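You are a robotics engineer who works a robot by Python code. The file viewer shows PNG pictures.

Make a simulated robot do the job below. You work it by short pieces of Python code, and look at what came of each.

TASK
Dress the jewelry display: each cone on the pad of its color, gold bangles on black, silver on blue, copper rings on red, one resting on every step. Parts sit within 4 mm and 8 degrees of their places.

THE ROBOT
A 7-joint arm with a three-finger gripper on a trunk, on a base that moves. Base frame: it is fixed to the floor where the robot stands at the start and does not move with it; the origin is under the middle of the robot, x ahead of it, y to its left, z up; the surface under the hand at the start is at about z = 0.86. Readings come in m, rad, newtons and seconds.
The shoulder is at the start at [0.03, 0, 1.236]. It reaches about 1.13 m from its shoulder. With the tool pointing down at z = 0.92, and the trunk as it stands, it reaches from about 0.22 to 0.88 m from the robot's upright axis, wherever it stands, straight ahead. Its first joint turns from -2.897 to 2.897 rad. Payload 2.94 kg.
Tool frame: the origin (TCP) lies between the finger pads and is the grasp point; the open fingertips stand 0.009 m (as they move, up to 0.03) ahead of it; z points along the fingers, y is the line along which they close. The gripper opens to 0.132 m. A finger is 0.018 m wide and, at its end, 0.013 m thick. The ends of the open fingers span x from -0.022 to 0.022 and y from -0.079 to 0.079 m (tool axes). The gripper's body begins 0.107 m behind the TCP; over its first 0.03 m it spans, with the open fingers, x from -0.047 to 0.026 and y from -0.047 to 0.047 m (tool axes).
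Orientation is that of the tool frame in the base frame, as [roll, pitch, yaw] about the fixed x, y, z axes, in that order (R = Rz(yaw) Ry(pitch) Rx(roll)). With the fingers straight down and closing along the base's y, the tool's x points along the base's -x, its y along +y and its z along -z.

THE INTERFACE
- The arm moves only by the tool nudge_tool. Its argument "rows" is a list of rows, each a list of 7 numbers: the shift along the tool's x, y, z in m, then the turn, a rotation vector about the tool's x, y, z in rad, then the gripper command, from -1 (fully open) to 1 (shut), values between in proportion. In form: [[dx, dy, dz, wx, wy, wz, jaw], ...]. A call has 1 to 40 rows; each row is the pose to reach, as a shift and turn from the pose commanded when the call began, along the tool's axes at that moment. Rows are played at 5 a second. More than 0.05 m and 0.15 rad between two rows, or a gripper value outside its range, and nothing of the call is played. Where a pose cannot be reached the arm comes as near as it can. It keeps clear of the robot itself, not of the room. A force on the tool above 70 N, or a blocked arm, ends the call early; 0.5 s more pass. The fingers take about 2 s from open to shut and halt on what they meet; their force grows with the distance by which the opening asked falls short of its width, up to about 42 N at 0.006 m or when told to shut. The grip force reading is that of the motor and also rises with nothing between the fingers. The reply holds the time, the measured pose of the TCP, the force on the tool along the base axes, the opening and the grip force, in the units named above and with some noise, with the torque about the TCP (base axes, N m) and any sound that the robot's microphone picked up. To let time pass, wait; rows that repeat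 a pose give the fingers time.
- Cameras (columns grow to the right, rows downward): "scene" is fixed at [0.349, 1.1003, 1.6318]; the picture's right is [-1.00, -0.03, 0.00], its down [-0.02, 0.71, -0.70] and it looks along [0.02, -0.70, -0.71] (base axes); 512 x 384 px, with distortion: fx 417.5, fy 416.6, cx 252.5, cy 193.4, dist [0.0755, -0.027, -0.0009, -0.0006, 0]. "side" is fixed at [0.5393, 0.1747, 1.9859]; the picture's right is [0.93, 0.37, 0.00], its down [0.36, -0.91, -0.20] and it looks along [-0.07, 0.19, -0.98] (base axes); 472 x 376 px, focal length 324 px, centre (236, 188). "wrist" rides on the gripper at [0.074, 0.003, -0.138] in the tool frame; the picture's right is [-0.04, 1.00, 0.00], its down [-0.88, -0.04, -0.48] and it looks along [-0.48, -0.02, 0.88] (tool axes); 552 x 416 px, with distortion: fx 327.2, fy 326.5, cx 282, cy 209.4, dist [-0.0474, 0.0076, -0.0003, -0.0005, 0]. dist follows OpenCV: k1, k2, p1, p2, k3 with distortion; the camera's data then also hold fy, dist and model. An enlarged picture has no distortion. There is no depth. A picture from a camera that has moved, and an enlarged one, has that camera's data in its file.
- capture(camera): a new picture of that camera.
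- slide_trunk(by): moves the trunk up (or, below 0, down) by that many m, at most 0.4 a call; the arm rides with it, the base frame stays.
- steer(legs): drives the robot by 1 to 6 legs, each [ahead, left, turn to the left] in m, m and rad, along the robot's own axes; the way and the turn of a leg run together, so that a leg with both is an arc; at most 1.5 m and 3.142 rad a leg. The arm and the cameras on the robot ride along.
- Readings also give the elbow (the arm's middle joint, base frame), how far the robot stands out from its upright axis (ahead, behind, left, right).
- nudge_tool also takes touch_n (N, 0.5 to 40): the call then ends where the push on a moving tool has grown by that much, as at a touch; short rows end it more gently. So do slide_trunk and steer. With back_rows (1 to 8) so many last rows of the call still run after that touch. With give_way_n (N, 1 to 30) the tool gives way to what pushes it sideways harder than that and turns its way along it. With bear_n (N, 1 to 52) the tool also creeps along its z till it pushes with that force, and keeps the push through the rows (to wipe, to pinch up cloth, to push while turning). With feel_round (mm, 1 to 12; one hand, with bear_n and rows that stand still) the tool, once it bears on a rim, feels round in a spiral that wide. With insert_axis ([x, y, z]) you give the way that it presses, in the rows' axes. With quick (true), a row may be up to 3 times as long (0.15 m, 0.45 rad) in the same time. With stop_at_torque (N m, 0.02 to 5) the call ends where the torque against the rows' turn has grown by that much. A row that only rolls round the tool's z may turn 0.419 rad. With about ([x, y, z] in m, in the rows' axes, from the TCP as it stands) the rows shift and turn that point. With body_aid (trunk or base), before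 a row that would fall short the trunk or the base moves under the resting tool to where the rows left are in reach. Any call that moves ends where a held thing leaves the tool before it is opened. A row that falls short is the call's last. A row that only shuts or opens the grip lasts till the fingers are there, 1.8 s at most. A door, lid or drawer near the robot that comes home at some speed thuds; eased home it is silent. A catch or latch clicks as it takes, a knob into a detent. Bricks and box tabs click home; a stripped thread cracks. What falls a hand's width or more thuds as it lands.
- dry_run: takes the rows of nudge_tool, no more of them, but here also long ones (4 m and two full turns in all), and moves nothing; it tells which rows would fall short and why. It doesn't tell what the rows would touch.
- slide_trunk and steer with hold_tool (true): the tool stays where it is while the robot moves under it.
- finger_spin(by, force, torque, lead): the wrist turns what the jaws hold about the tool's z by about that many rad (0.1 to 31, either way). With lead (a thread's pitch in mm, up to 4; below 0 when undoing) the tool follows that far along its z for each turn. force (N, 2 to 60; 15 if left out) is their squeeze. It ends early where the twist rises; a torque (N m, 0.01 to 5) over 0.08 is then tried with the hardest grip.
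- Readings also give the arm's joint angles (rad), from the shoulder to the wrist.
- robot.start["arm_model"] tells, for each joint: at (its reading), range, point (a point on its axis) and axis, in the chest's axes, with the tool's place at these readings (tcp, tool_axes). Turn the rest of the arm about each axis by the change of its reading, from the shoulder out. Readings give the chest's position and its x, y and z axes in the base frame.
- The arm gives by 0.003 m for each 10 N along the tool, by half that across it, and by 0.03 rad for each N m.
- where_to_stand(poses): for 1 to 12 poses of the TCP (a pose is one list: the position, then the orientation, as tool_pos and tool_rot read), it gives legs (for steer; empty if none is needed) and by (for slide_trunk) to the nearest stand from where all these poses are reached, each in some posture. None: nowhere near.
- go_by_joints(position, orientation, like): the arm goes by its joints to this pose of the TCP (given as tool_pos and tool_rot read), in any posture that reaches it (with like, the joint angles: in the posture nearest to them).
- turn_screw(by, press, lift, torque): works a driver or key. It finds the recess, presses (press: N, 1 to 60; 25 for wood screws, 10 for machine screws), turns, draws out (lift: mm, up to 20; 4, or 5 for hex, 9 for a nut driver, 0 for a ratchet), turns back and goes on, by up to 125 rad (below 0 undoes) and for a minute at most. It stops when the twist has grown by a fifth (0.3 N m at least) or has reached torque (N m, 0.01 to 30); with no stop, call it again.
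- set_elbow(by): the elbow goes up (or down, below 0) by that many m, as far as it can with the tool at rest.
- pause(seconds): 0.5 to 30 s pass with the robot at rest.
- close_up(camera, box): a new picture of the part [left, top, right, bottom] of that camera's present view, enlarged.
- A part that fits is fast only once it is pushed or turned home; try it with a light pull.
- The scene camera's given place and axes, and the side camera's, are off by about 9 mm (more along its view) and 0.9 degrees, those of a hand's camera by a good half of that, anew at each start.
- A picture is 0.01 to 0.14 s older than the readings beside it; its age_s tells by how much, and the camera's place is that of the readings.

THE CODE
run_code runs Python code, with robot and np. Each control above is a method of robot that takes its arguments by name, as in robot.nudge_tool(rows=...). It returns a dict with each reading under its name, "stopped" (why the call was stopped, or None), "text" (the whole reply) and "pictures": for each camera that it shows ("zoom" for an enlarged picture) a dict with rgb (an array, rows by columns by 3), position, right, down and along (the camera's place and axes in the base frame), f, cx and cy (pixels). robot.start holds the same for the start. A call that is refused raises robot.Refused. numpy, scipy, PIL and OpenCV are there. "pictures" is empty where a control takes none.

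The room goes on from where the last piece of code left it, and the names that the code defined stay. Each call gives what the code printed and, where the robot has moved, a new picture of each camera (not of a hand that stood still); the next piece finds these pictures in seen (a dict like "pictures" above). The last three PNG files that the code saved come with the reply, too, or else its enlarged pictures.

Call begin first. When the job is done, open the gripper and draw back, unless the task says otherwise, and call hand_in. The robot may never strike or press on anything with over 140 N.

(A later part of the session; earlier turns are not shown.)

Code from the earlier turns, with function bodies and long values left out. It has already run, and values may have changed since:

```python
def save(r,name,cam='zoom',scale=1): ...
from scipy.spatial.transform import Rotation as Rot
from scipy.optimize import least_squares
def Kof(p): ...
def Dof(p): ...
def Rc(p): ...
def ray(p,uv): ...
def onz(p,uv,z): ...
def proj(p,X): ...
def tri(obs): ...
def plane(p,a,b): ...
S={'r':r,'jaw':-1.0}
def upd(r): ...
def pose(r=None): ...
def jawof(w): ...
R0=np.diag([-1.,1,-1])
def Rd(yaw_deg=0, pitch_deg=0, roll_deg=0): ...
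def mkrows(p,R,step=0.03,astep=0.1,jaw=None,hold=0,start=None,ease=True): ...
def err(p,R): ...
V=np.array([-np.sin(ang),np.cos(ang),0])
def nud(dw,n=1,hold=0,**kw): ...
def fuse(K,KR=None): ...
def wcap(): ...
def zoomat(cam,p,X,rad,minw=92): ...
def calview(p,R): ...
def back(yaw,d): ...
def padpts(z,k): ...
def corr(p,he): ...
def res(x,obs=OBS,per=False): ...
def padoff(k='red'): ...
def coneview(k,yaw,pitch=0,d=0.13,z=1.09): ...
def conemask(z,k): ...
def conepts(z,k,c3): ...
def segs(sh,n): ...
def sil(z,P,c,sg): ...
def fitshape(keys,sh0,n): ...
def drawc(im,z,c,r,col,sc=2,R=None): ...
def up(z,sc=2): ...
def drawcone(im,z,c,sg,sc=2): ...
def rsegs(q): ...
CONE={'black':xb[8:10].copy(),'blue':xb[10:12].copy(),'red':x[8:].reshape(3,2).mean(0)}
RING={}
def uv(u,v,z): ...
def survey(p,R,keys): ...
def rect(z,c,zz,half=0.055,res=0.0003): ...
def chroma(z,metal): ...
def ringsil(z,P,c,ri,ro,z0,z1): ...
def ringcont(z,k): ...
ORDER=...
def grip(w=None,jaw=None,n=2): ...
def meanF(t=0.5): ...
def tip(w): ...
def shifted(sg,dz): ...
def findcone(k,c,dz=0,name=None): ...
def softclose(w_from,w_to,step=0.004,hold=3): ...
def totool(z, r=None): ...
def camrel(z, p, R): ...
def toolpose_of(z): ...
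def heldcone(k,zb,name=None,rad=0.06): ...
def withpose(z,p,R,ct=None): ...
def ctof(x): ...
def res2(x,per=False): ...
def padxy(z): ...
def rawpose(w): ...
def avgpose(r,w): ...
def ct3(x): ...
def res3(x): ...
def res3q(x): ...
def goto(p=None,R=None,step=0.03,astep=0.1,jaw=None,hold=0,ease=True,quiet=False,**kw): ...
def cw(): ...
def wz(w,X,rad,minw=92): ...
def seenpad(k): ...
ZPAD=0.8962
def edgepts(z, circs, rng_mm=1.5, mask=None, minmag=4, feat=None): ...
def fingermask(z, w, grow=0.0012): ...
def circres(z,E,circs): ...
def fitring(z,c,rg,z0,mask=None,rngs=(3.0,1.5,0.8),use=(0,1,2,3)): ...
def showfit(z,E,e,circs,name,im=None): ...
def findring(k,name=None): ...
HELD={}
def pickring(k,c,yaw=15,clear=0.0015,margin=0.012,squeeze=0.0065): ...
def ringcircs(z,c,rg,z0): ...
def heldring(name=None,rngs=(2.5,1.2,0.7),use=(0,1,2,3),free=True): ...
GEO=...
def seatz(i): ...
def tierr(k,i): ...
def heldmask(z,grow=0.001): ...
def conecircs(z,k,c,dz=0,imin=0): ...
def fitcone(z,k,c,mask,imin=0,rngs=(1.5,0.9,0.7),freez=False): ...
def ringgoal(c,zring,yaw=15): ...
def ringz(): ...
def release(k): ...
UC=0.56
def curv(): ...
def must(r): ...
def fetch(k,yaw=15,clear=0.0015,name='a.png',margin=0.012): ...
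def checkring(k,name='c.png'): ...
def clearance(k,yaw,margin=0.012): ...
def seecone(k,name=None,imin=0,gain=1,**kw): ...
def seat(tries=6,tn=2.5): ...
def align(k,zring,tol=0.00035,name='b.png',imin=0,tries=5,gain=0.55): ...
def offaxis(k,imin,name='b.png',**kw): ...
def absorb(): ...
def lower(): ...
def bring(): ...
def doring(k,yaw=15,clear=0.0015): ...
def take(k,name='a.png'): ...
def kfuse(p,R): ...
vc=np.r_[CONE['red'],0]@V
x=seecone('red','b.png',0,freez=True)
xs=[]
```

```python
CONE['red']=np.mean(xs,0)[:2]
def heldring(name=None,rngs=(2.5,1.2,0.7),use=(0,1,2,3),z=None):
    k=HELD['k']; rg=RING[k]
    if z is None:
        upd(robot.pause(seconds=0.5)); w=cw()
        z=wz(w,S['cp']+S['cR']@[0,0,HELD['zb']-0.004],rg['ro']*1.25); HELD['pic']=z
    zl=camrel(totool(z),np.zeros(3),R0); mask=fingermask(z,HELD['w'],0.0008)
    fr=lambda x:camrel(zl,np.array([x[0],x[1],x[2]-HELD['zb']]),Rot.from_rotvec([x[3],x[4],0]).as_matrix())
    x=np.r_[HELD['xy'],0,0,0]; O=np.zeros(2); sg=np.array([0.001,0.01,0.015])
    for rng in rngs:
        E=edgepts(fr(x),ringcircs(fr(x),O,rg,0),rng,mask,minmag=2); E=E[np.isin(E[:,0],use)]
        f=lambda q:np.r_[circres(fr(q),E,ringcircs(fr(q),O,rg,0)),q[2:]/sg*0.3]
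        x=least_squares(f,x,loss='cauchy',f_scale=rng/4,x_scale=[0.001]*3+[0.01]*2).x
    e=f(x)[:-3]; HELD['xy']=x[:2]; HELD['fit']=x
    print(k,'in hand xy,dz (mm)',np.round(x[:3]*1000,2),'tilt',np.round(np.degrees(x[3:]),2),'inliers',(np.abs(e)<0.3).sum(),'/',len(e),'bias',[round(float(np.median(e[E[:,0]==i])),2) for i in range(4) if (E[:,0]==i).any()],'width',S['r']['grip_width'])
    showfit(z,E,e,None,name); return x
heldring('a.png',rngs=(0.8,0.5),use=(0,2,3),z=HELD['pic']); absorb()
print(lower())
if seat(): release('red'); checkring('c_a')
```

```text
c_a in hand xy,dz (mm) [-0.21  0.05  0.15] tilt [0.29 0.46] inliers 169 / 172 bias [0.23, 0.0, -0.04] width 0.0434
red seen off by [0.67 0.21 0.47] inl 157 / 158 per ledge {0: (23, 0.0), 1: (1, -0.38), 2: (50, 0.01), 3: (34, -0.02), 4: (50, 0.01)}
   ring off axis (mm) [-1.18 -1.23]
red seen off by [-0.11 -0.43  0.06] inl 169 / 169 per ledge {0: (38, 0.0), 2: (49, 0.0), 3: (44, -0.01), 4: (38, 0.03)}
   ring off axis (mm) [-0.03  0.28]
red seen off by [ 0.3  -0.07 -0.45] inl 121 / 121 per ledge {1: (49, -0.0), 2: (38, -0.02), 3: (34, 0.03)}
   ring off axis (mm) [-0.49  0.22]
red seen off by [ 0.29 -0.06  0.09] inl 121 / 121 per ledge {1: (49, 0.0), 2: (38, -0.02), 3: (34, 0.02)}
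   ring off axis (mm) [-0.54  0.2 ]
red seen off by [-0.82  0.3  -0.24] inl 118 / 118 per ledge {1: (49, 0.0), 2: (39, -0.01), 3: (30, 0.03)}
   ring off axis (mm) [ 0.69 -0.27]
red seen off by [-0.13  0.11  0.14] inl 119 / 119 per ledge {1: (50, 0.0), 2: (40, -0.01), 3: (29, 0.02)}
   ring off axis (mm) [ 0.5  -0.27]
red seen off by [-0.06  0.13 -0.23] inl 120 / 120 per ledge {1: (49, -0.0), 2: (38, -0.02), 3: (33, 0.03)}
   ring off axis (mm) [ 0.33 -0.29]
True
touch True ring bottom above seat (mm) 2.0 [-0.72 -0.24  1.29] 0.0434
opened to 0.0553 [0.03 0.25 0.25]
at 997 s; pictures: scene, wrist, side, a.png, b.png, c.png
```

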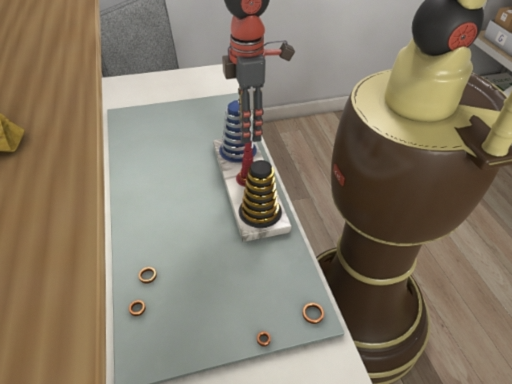

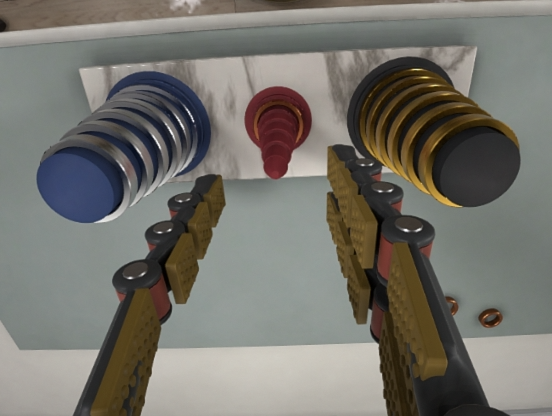

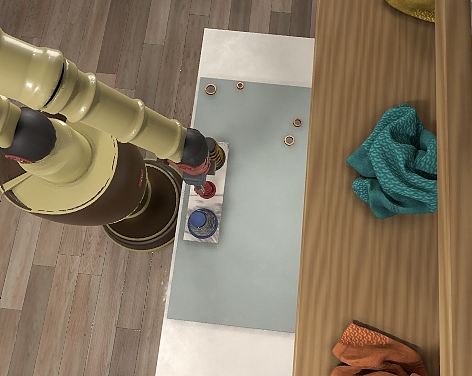

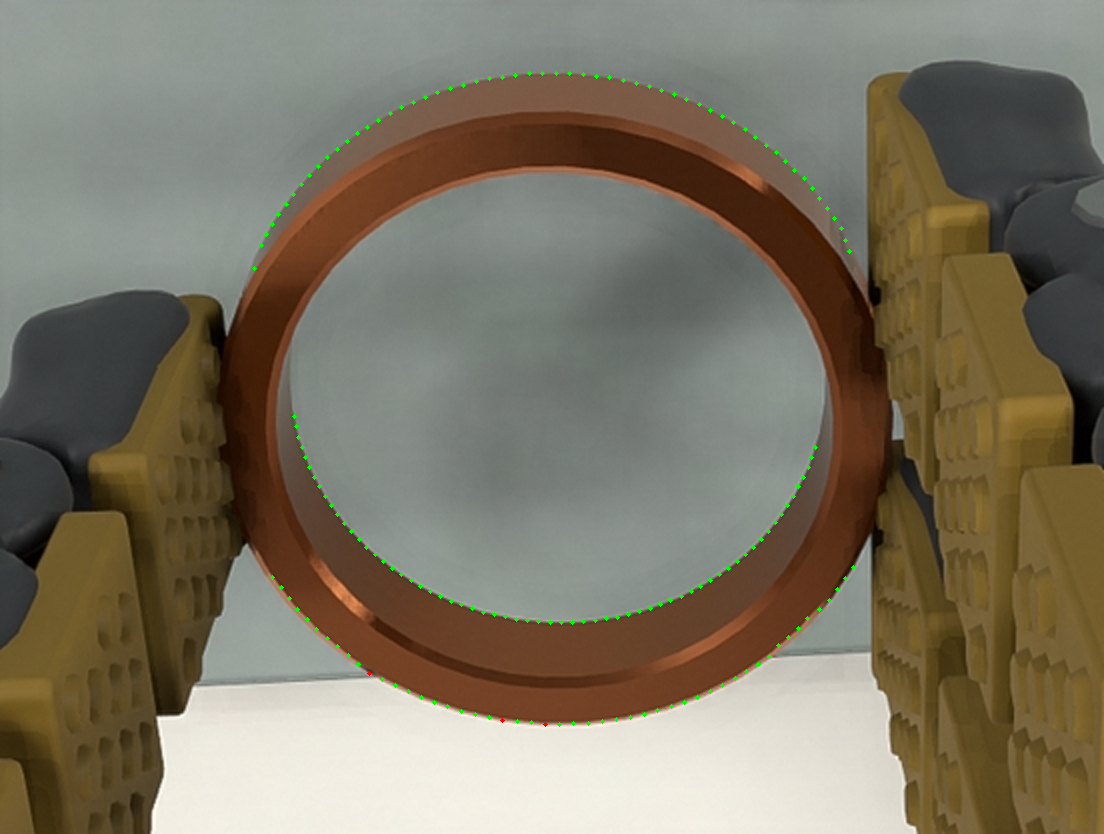

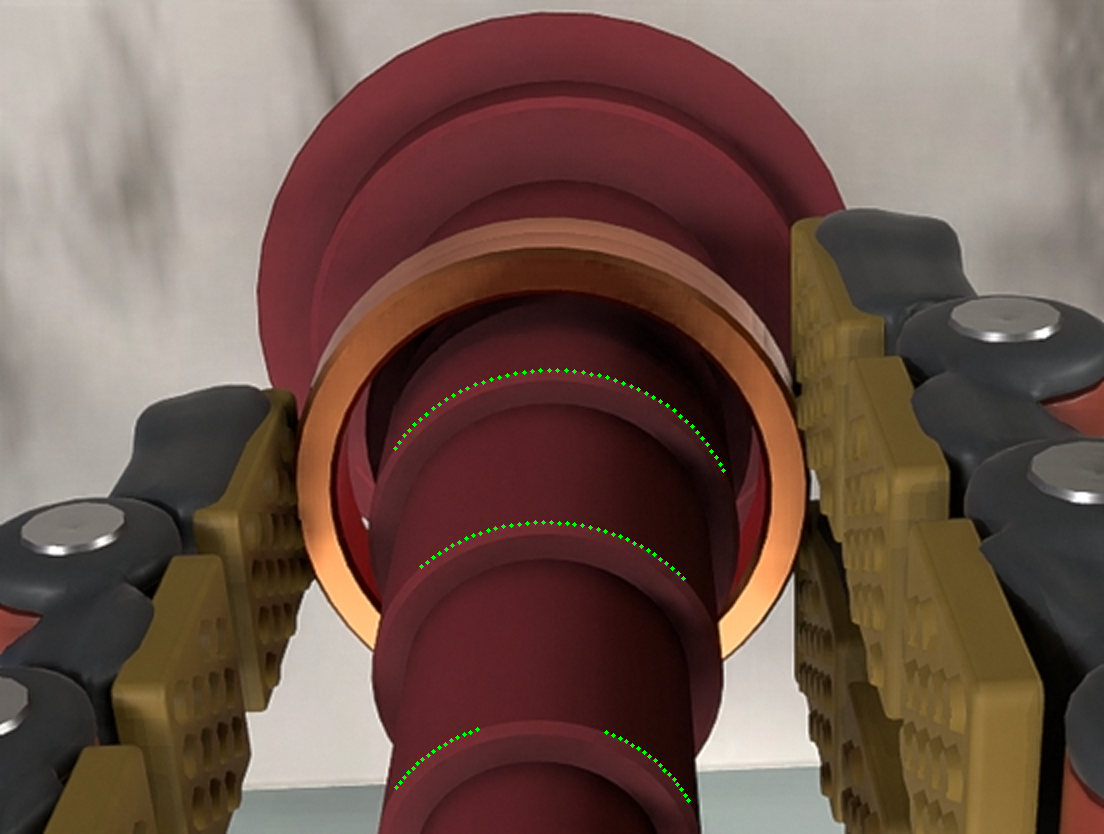

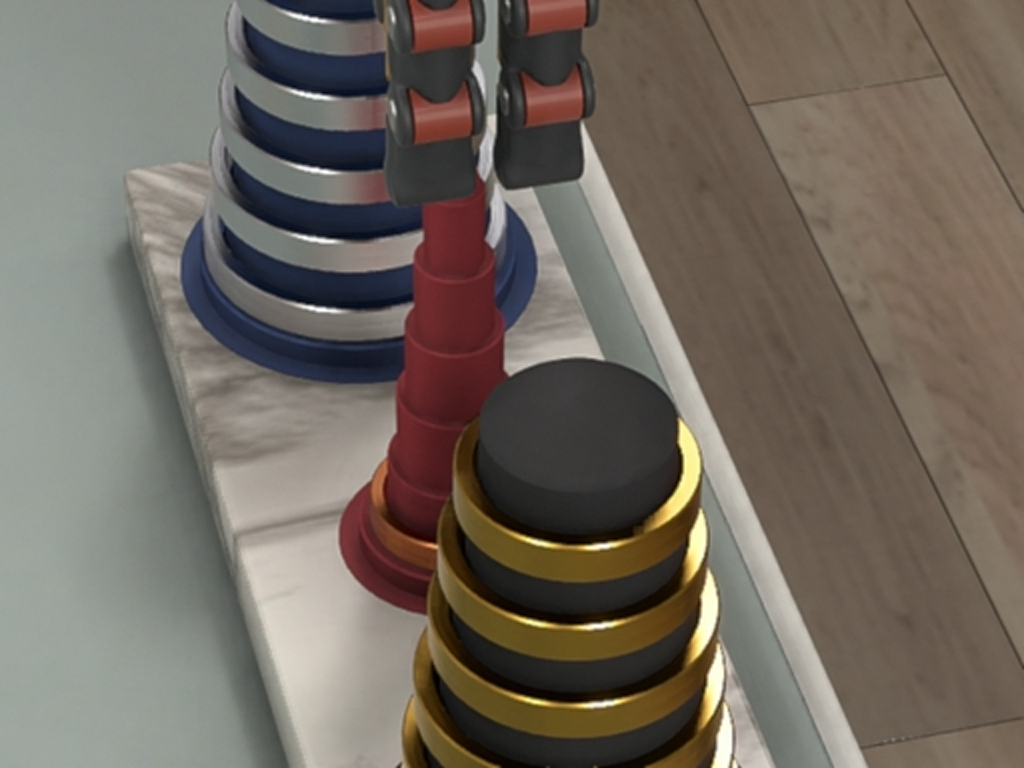

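```python
for k in ORDER['red']: RING[k].update(ri=0.0182-0.0025*RING[k]['i'],ro=0.0223-0.0025*RING[k]['i'])
def take(k,name='a.png'):
    rg=RING[k]; pickring(k,rg['c'],rg['yaw'],rg['clear'],rg['margin'])
    x=heldring(name,rngs=(2.0,1.0,0.6))
    return heldring(name,rngs=(0.7,0.5),use=(0,2,3),z=HELD['pic'])
def lower():
    rg=RING[HELD['k']]; k=rg['cone']; i=rg['i']; im=max(i-1,0)
    align(k,ringz(),tol=0.0008,imin=im,tries=3,fz=False)
    zr=seatz(i+1)+0.0055
    must(goto(ringgoal(CONE[k],zr),Rd(15),step=0.005,touch_n=2.5))
    return align(k,zr,imin=im,tries=7)
def align(k,zring,tol=0.00035,name='b.png',imin=0,tries=5,gain=0.55,fz=None):
    if fz is None: fz=GEO[k]['n']-imin>=4
    for t in range(tries):
        x=seecone(k,name,imin,freez=fz)
        e=np.r_[x[:2]-CONE[k],np.clip(x[2],-0.0015,0.0015)*0.7]; S['cp']=S['cp']-e
        if S['fitok']: S['Pp']=0.00005**2
        g=np.r_[CONE[k],zring]-S['cR']@(R0@np.r_[HELD['xy'],-HELD['zb']]); d=g-S['cp']; print('   ring off axis (mm)',np.round(-d[:2]*1000,2))
        if np.linalg.norm(d[:2])<tol: return S['fitok']
        if t<tries-1:
            gn=gain if np.linalg.norm(d[:2])<0.0012 else 0.85
            goto(S['cp']+np.r_[gn*d[:2],d[2]+0.0012*(t%2==0)],S['cR'],hold=1)
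    return np.linalg.norm(d[:2])<0.0006
def checkring(k,name='c.png'):
    upd(robot.pause(seconds=0.5)); w=cw(); save(wz(w,np.r_[CONE['red'],0.96],0.045),name,scale=2)
doring('c_e',15)
```

```text
c_e at [0.2304 0.6862] moved [-2.24 -0.31] inliers 186 / 251 bias [-0.06, 0.31, -0.04, 0.14]
touch True mat height off by (mm) -1.05
grip 0.0384 24.1 expected 0.0396
c_e in hand xy,dz (mm) [-1.    0.28  0.27] tilt [ 0.23 -0.12] inliers 233 / 233 bias [-0.05, -0.01, 0.01, 0.04] width 0.0384
c_e in hand xy,dz (mm) [-0.87  0.27 -0.04] tilt [ 0.11 -0.66] inliers 170 / 170 bias [-0.02, -0.0, 0.03] width 0.0384
red seen off by [-0.03  0.4   0.  ] inl 195 / 197 per ledge {0: (50, -0.02), 1: (50, -0.02), 2: (50, 0.0), 3: (47, 0.03)}
   ring off axis (mm) [ 0.57 -0.46]
red seen off by [ 0.42  0.17 -0.4 ] inl 172 / 173 per ledge {0: (43, -0.01), 2: (49, 0.01), 3: (31, -0.01), 4: (50, 0.01)}
   ring off axis (mm) [-0.16 -0.33]
red seen off by [ 0.2  -0.76 -0.09] inl 174 / 175 per ledge {0: (43, -0.01), 2: (50, 0.0), 3: (32, -0.01), 4: (50, 0.01)}
   ring off axis (mm) [-0.27  0.7 ]
red seen off by [ 0.32  0.54 -0.53] inl 169 / 170 per ledge {0: (41, -0.0), 2: (49, -0.0), 3: (30, -0.01), 4: (50, 0.01)}
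   ring off axis (mm) [-0.47 -0.28]
red seen off by [-0.48  0.15  0.34] inl 178 / 180 per ledge {0: (47, 0.0), 2: (49, -0.0), 3: (34, -0.01), 4: (50, 0.01)}
   ring off axis (mm) [ 0.37 -0.26]
red seen off by [-0.13  0.15 -0.45] inl 174 / 175 per ledge {0: (43, -0.01), 2: (49, 0.01), 3: (33, -0.02), 4: (50, 0.02)}
   ring off axis (mm) [ 0.37 -0.25]
red seen off by [ 0.88  0.13 -0.17] inl 170 / 171 per ledge {0: (42, -0.01), 2: (49, 0.0), 3: (30, -0.01), 4: (50, 0.01)}
   ring off axis (mm) [-0.77 -0.26]
red seen off by [-0.25  0.13 -0.31] inl 174 / 175 per ledge {0: (44, -0.01), 2: (50, 0.0), 3: (31, -0.02), 4: (50, 0.01)}
   ring off axis (mm) [-0.07 -0.28]
aligned True
touch True ring bottom above seat (mm) 2.4 [ 0.2  -0.41  0.07] 0.0384
opened to 0.0504 [ 0.41 -0.18  0.02]
c_e released
at 1050 s; pictures: scene, wrist, side, a.png, b.png, c.png
```

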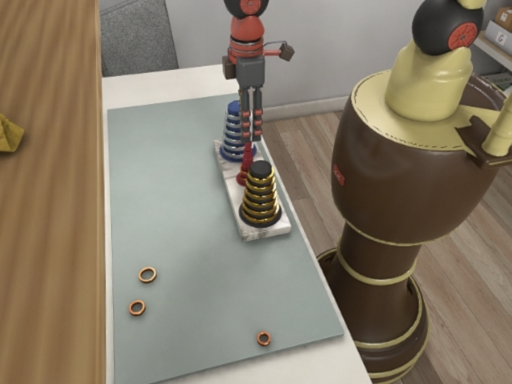

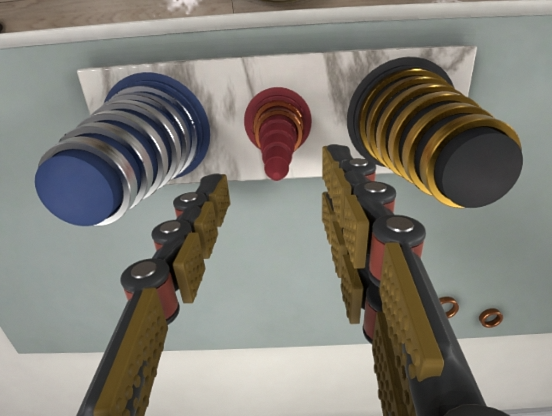

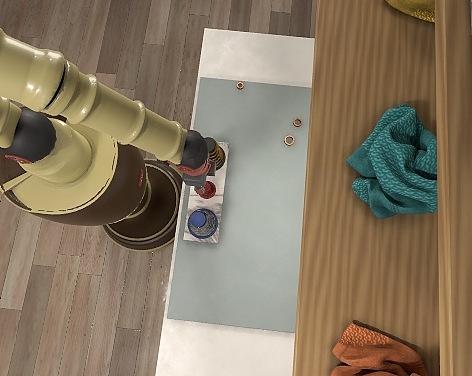

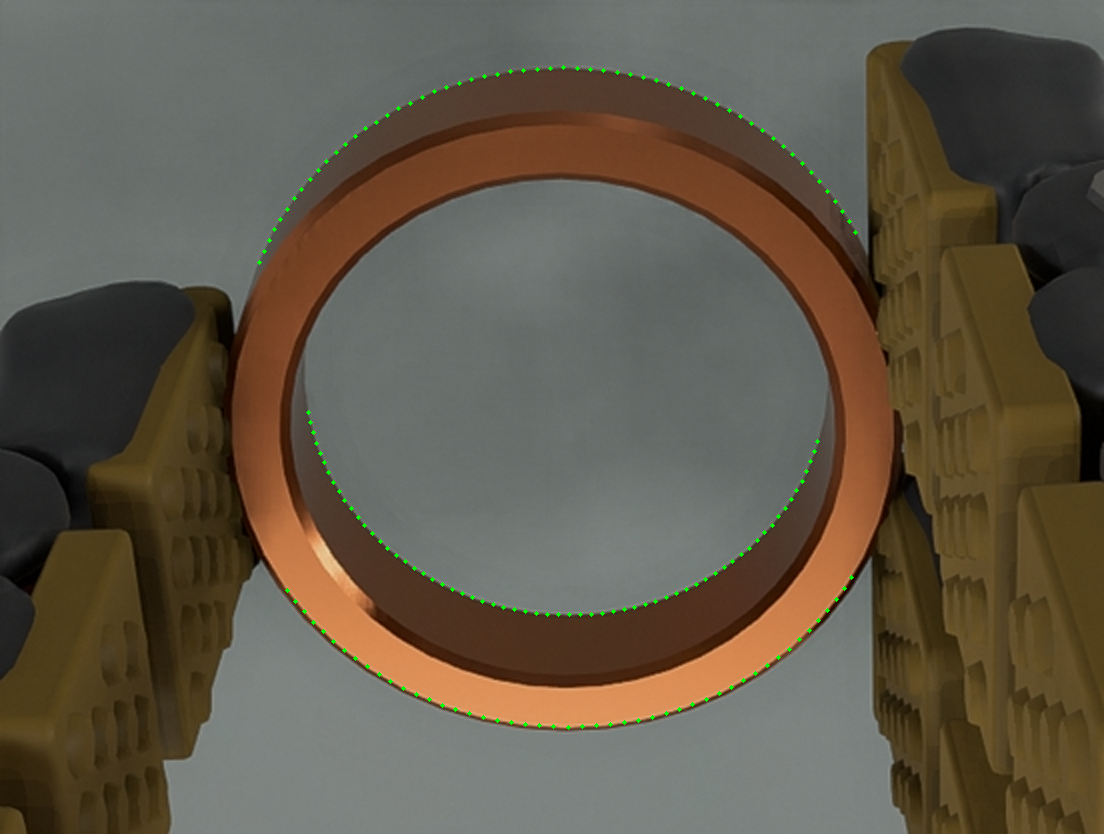

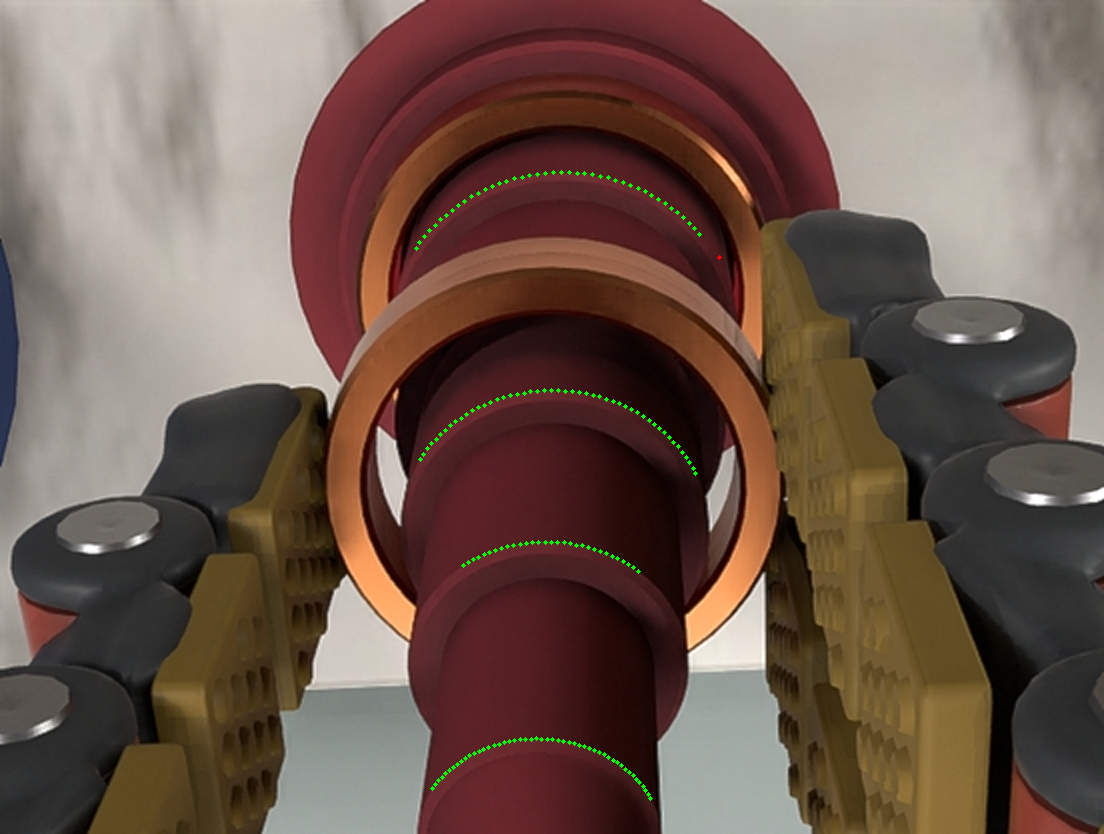

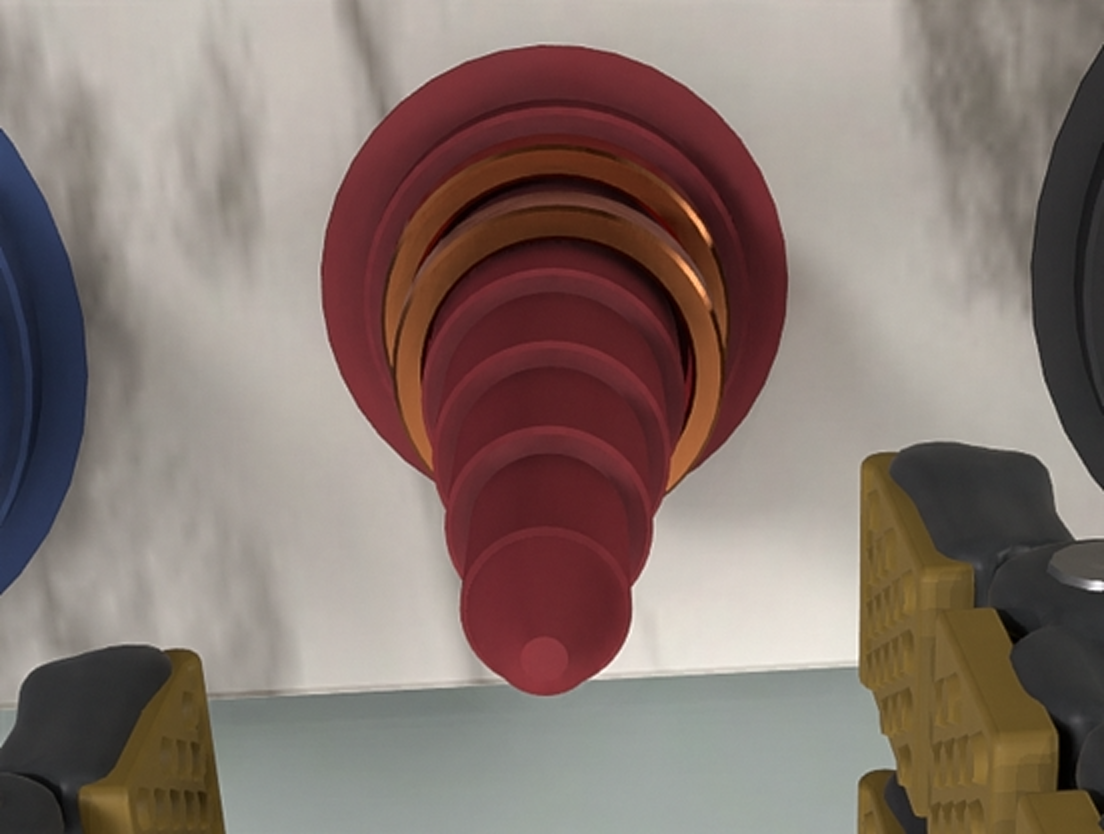

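```python
print(round(clearance('c_b',15)*1000)); doring('c_b',15)
```

```text
21
c_b at [0.5665 0.6056] moved [0.16 1.88] inliers 232 / 250 bias [0.14, 0.02, 0.07, 0.0]
touch True mat height off by (mm) -0.52
grip 0.0333 25.1 expected 0.0346
c_b in hand xy,dz (mm) [ 0.64 -0.27  0.43] tilt [-0.21 -1.06] inliers 232 / 232 bias [0.02, 0.04, -0.03, 0.0] width 0.0333
c_b in hand xy,dz (mm) [ 0.42 -0.25  0.92] tilt [-0.09 -0.1 ] inliers 168 / 168 bias [-0.02, -0.0, 0.02] width 0.0333
red seen off by [-0.25 -0.49  0.  ] inl 147 / 148 per ledge {1: (48, 0.01), 2: (50, 0.0), 3: (50, -0.02)}
   ring off axis (mm) [0.21 0.6 ]
red seen off by [ 0.36 -0.17  0.74] inl 98 / 98 per ledge {1: (48, -0.01), 3: (50, 0.01)}
   ring off axis (mm) [-0.45 -0.06]
red seen off by [ 0.35 -0.02  0.76] inl 98 / 98 per ledge {1: (48, -0.01), 3: (50, 0.01)}
   ring off axis (mm) [-0.6  -0.03]
red seen off by [-0.42 -0.03  0.21] inl 97 / 97 per ledge {1: (47, -0.01), 3: (50, 0.01)}
   ring off axis (mm) [0.19 0.01]
aligned True
touch True ring bottom above seat (mm) 2.3 [ 0.37 -0.09  1.51] 0.0333
opened to 0.0456 [-0.21  0.07 -0.1 ]
c_b released
at 1094 s; pictures: scene, wrist, side, a.png, b.png, c.png
```

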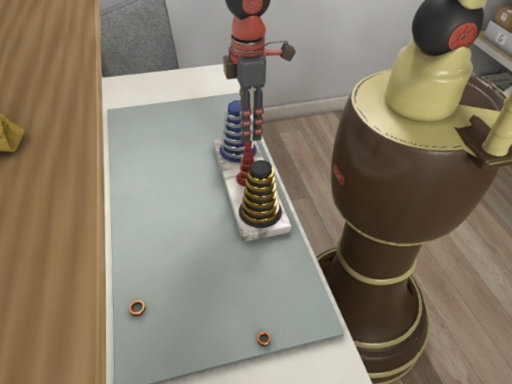

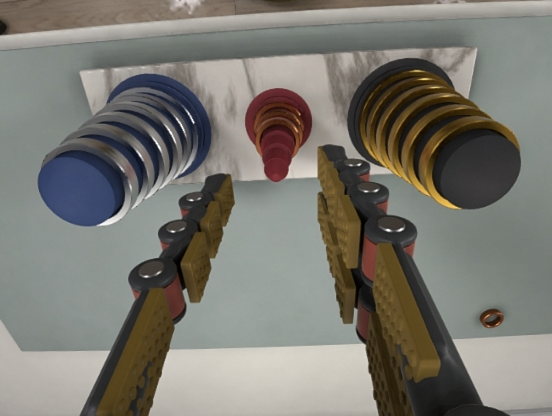

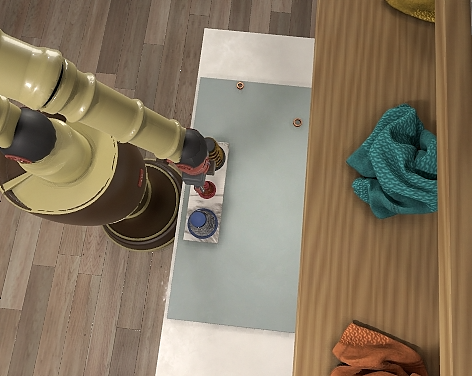

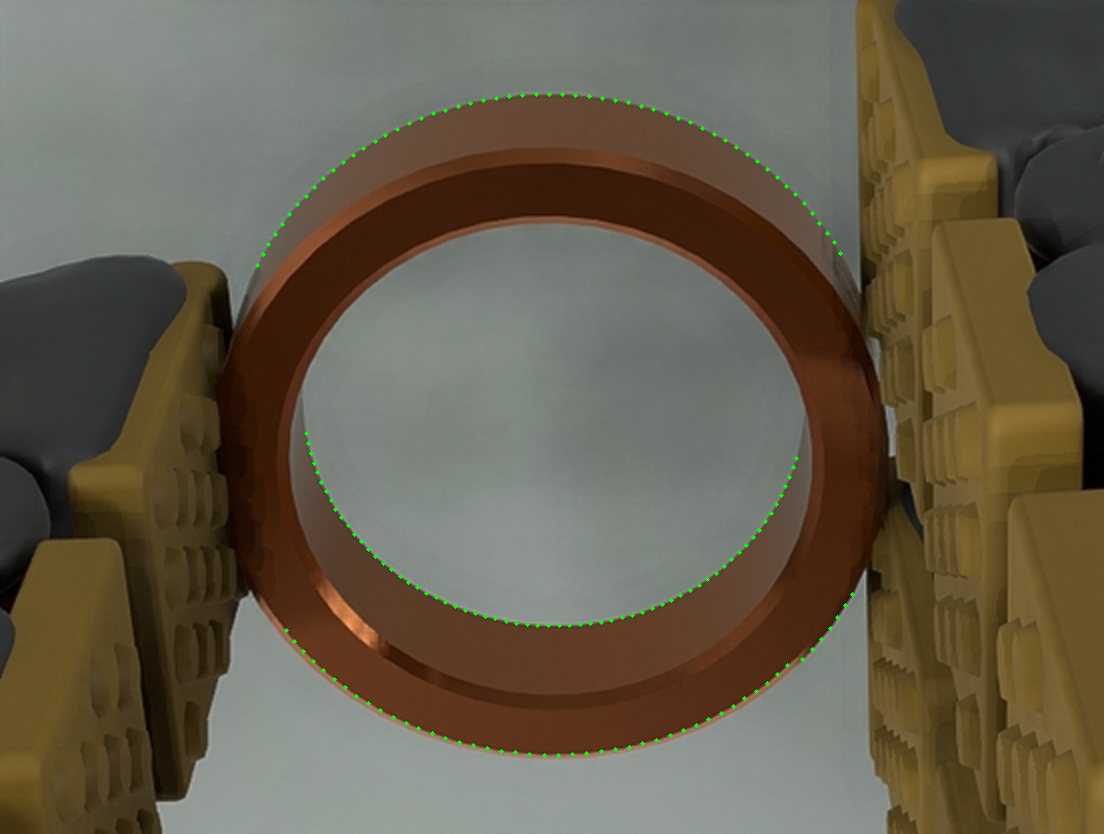

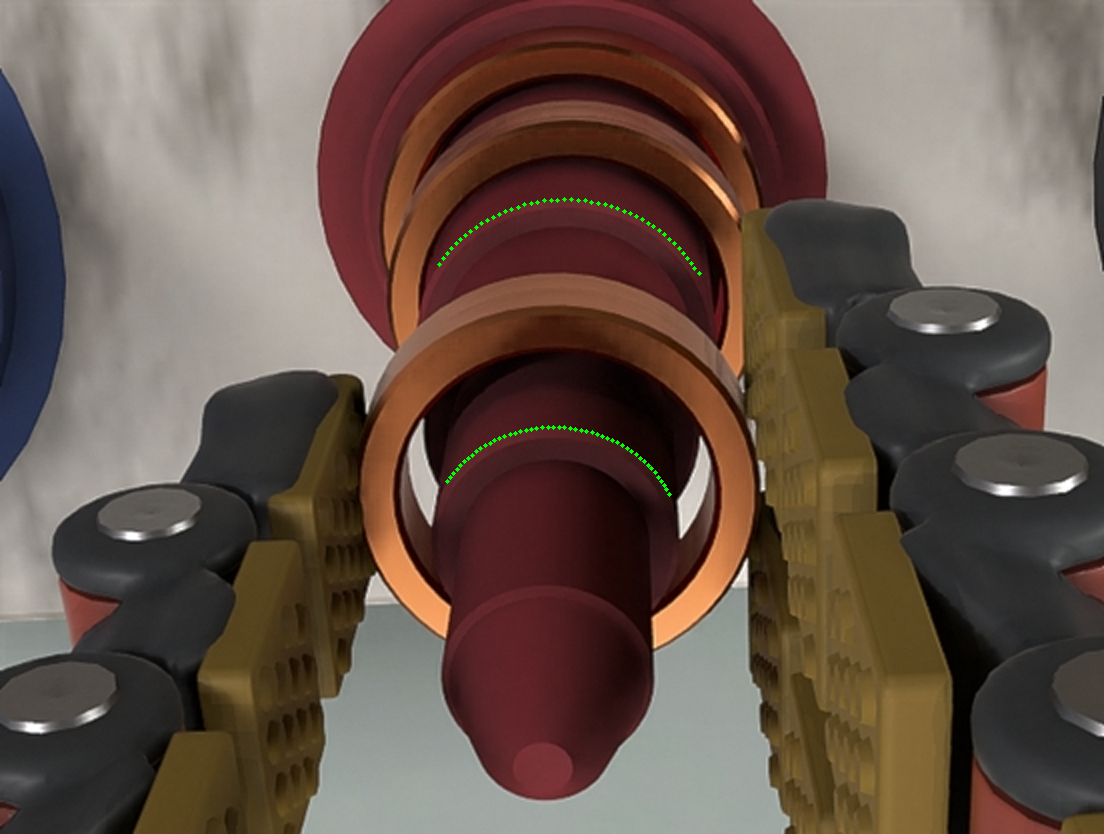

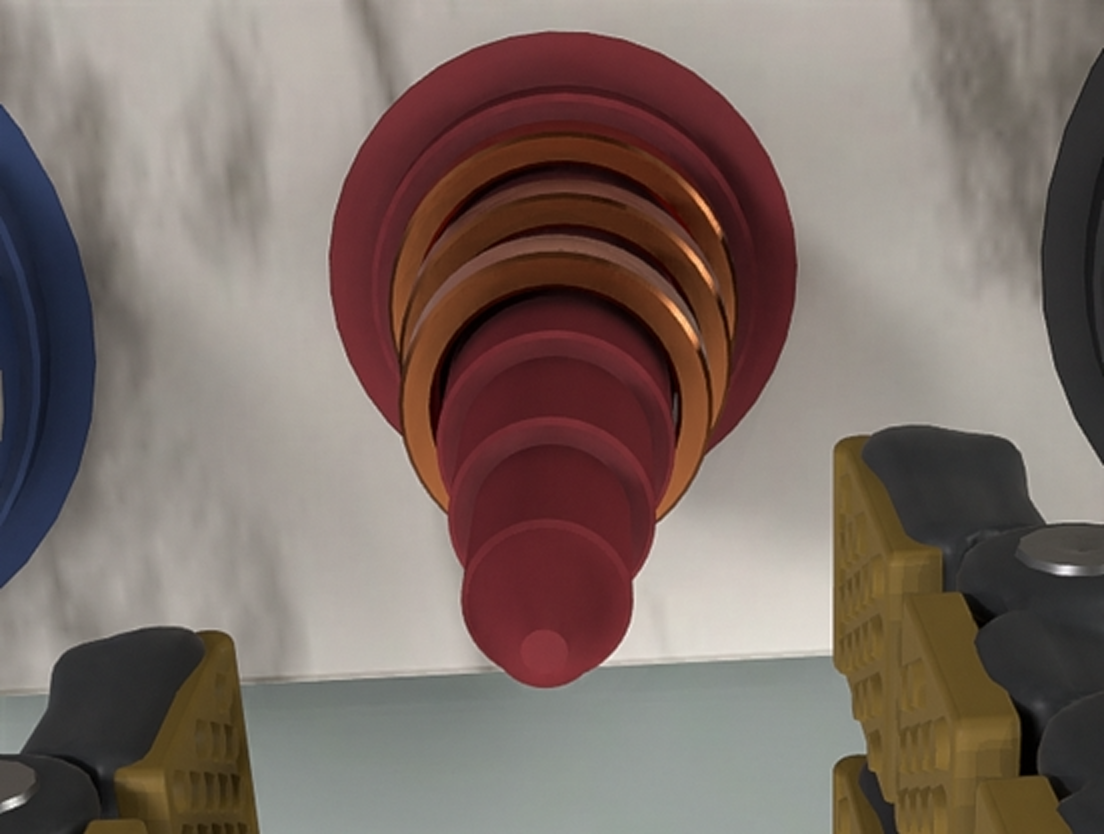

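```python
doring('c_c',15)
```

```text
c_c at [0.5722 0.6809] moved [1.47 0.5 ] inliers 232 / 252 bias [0.12, 0.03, 0.1, 0.02]
touch True mat height off by (mm) -0.0
grip 0.029 32.3 expected 0.0296
c_c in hand xy,dz (mm) [0.47 0.43 0.44] tilt [-0.05 -1.06] inliers 231 / 231 bias [-0.0, 0.01, -0.01, 0.02] width 0.029
c_c in hand xy,dz (mm) [0.35 0.45 0.71] tilt [-0.01 -0.53] inliers 167 / 167 bias [-0.03, -0.0, 0.04] width 0.029
red seen off by [ 0.38 -0.34  0.  ] inl 99 / 99 per ledge {2: (49, 0.03), 3: (50, -0.02)}
   ring off axis (mm) [-0.68  0.73]
red seen off by [-0.46 -0.19  0.  ] inl 99 / 99 per ledge {2: (49, 0.01), 3: (50, -0.02)}
   ring off axis (mm) [0.17 0.54]
red seen off by [ 0.13 -0.24  0.  ] inl 99 / 99 per ledge {2: (49, -0.05), 4: (50, 0.04)}
   ring off axis (mm) [0.11 0.23]
aligned True
touch True ring bottom above seat (mm) 2.9 [-0.54 -0.01  1.7 ] 0.029
opened to 0.0404 [ 0.16  0.03 -0.09]
c_c released
at 1137 s; pictures: scene, wrist, side, a.png, b.png, c.png
```

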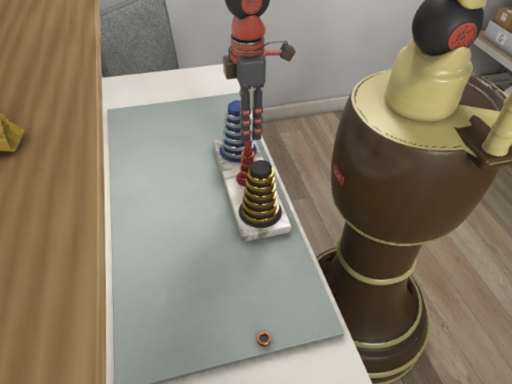

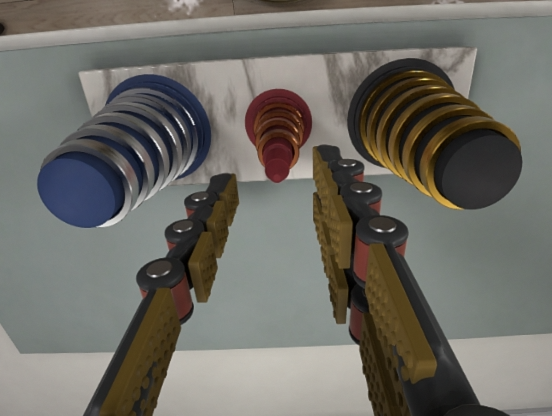

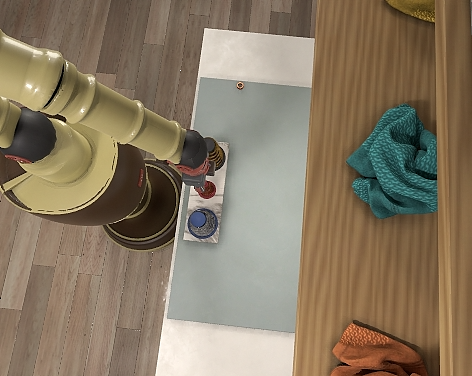

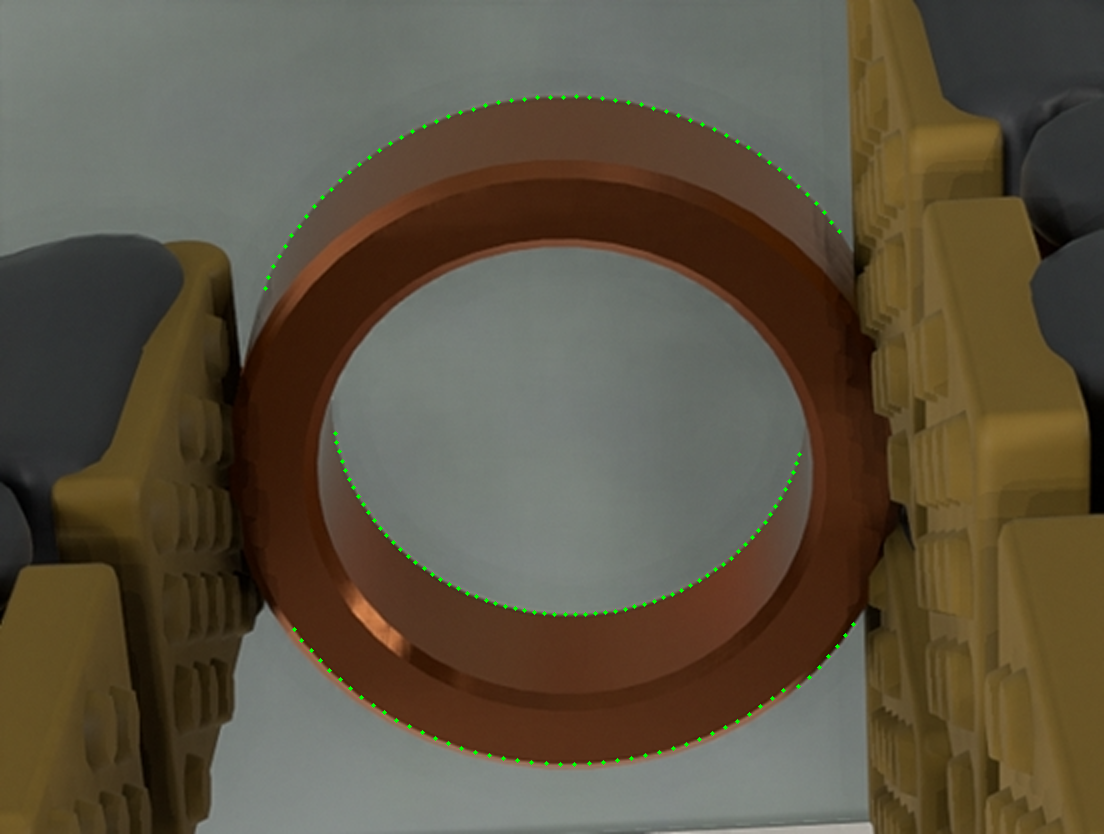

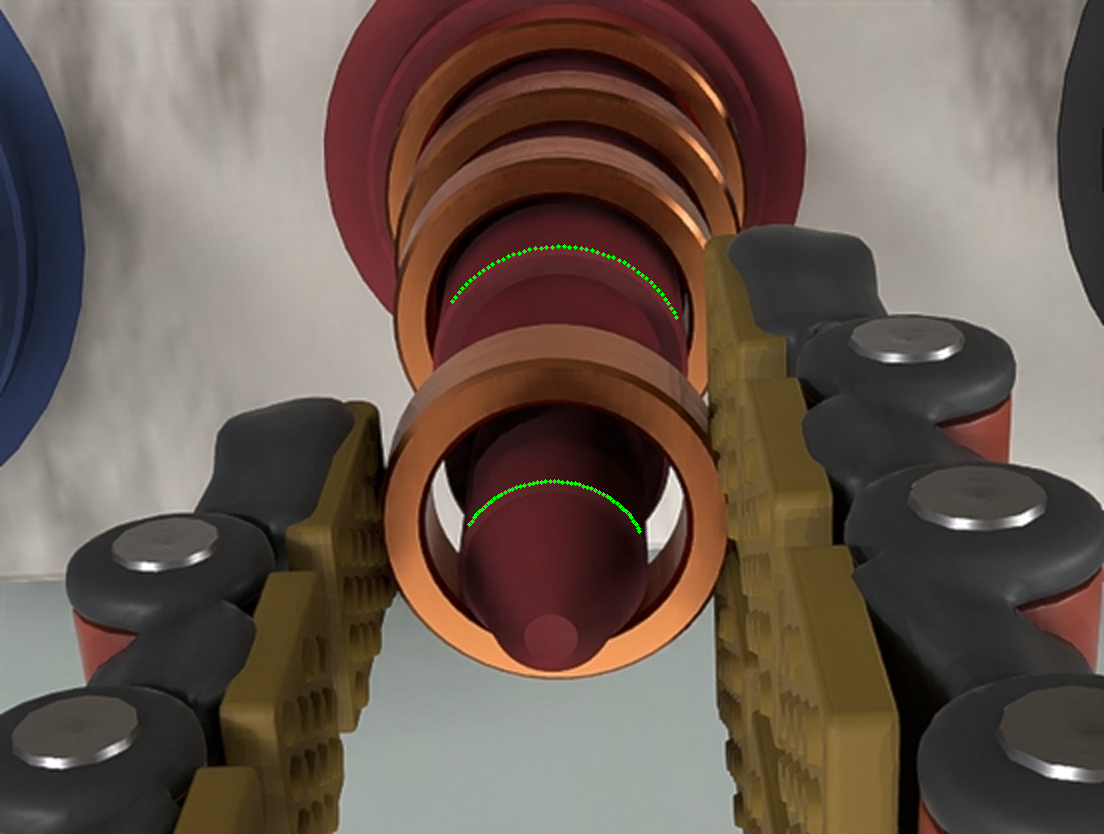

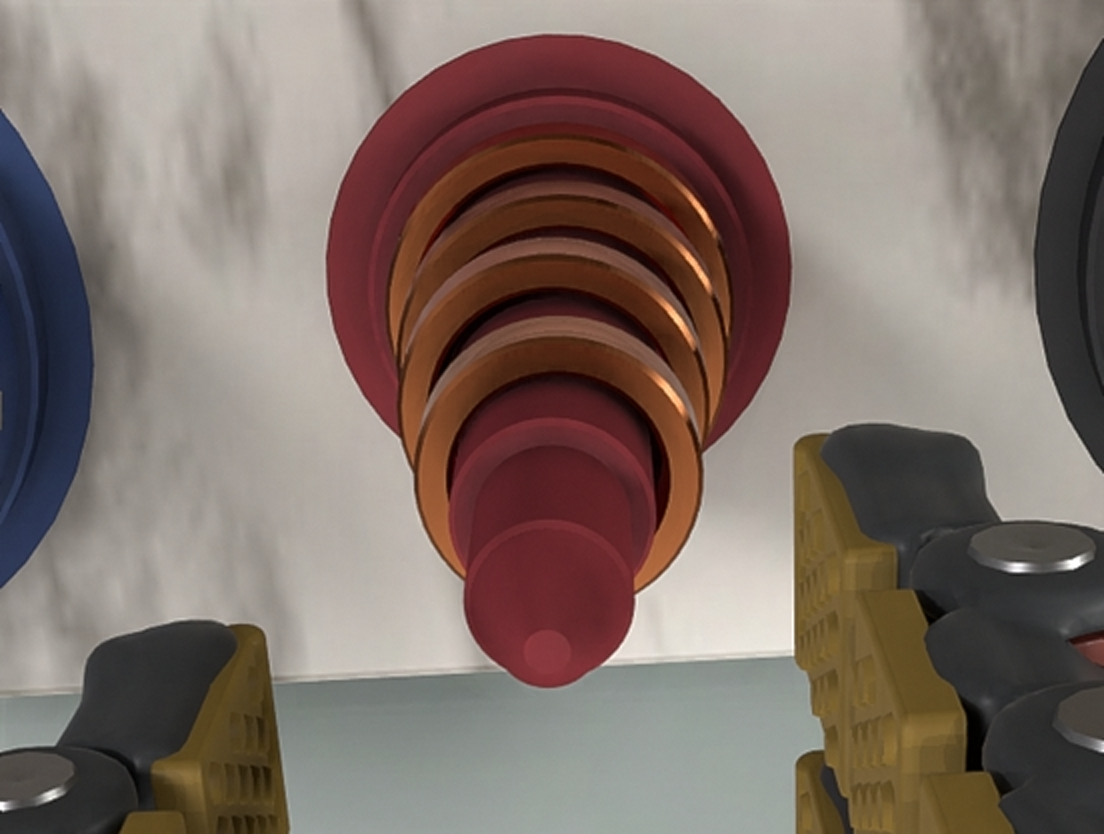

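```python
doring('c_d',15)
```

```text
c_d at [0.3255 0.7393] moved [-2.46  0.9 ] inliers 193 / 253 bias [-0.0, 0.31, 0.01, 0.23]
touch True mat height off by (mm) -0.4
grip 0.0236 31.7 expected 0.0246
c_d in hand xy,dz (mm) [0.31 0.33 0.69] tilt [-0.05 -2.04] inliers 206 / 223 bias [0.01, 0.1, -0.03, 0.01] width 0.0236
c_d in hand xy,dz (mm) [0.28 0.33 0.76] tilt [-0.01 -1.5 ] inliers 160 / 160 bias [-0.01, 0.0, 0.03] width 0.0236
red seen off by [1.21 0.23 0.  ] inl 48 / 48 per ledge {3: (48, 0.0)}
   ring off axis (mm) [-2.44 -0.15]
red seen off by [-0.09 -0.    0.  ] inl 98 / 98 per ledge {3: (48, -0.0), 4: (50, -0.0)}
   ring off axis (mm) [-0.27  0.06]
red seen off by [-0.5   0.49  0.  ] inl 48 / 48 per ledge {3: (48, -0.0)}
   ring off axis (mm) [ 0.49 -0.67]
red seen off by [ 0.58 -0.13  0.  ] inl 47 / 47 per ledge {3: (47, -0.0)}
   ring off axis (mm) [-0.41 -0.15]
red seen off by [0.23 0.02 0.  ] inl 47 / 47 per ledge {3: (47, -0.0)}
   ring off axis (mm) [-0.42 -0.11]
red seen off by [ 0.44 -0.01  0.  ] inl 48 / 48 per ledge {3: (48, -0.0)}
   ring off axis (mm) [-0.64 -0.06]
red seen off by [-0.51 -0.21  0.  ] inl 48 / 48 per ledge {3: (48, -0.01)}
   ring off axis (mm) [0.26 0.14]
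aligned True
touch True ring bottom above seat (mm) 23.3 [-0.13 -0.12 -0.29] 0.0236
red seen off by [0.16 0.15 0.  ] inl 48 / 48 per ledge {3: (48, -0.0)}
   off axis at the stop [ 0.2 -0. ]
touch True ring bottom above seat (mm) 2.5 [0.16 0.35 1.27] 0.0236
opened to 0.0354 [-0.33 -0.11  0.17]
c_d released
at 1185 s; pictures: scene, wrist, side, a.png, b.png, c.png
```

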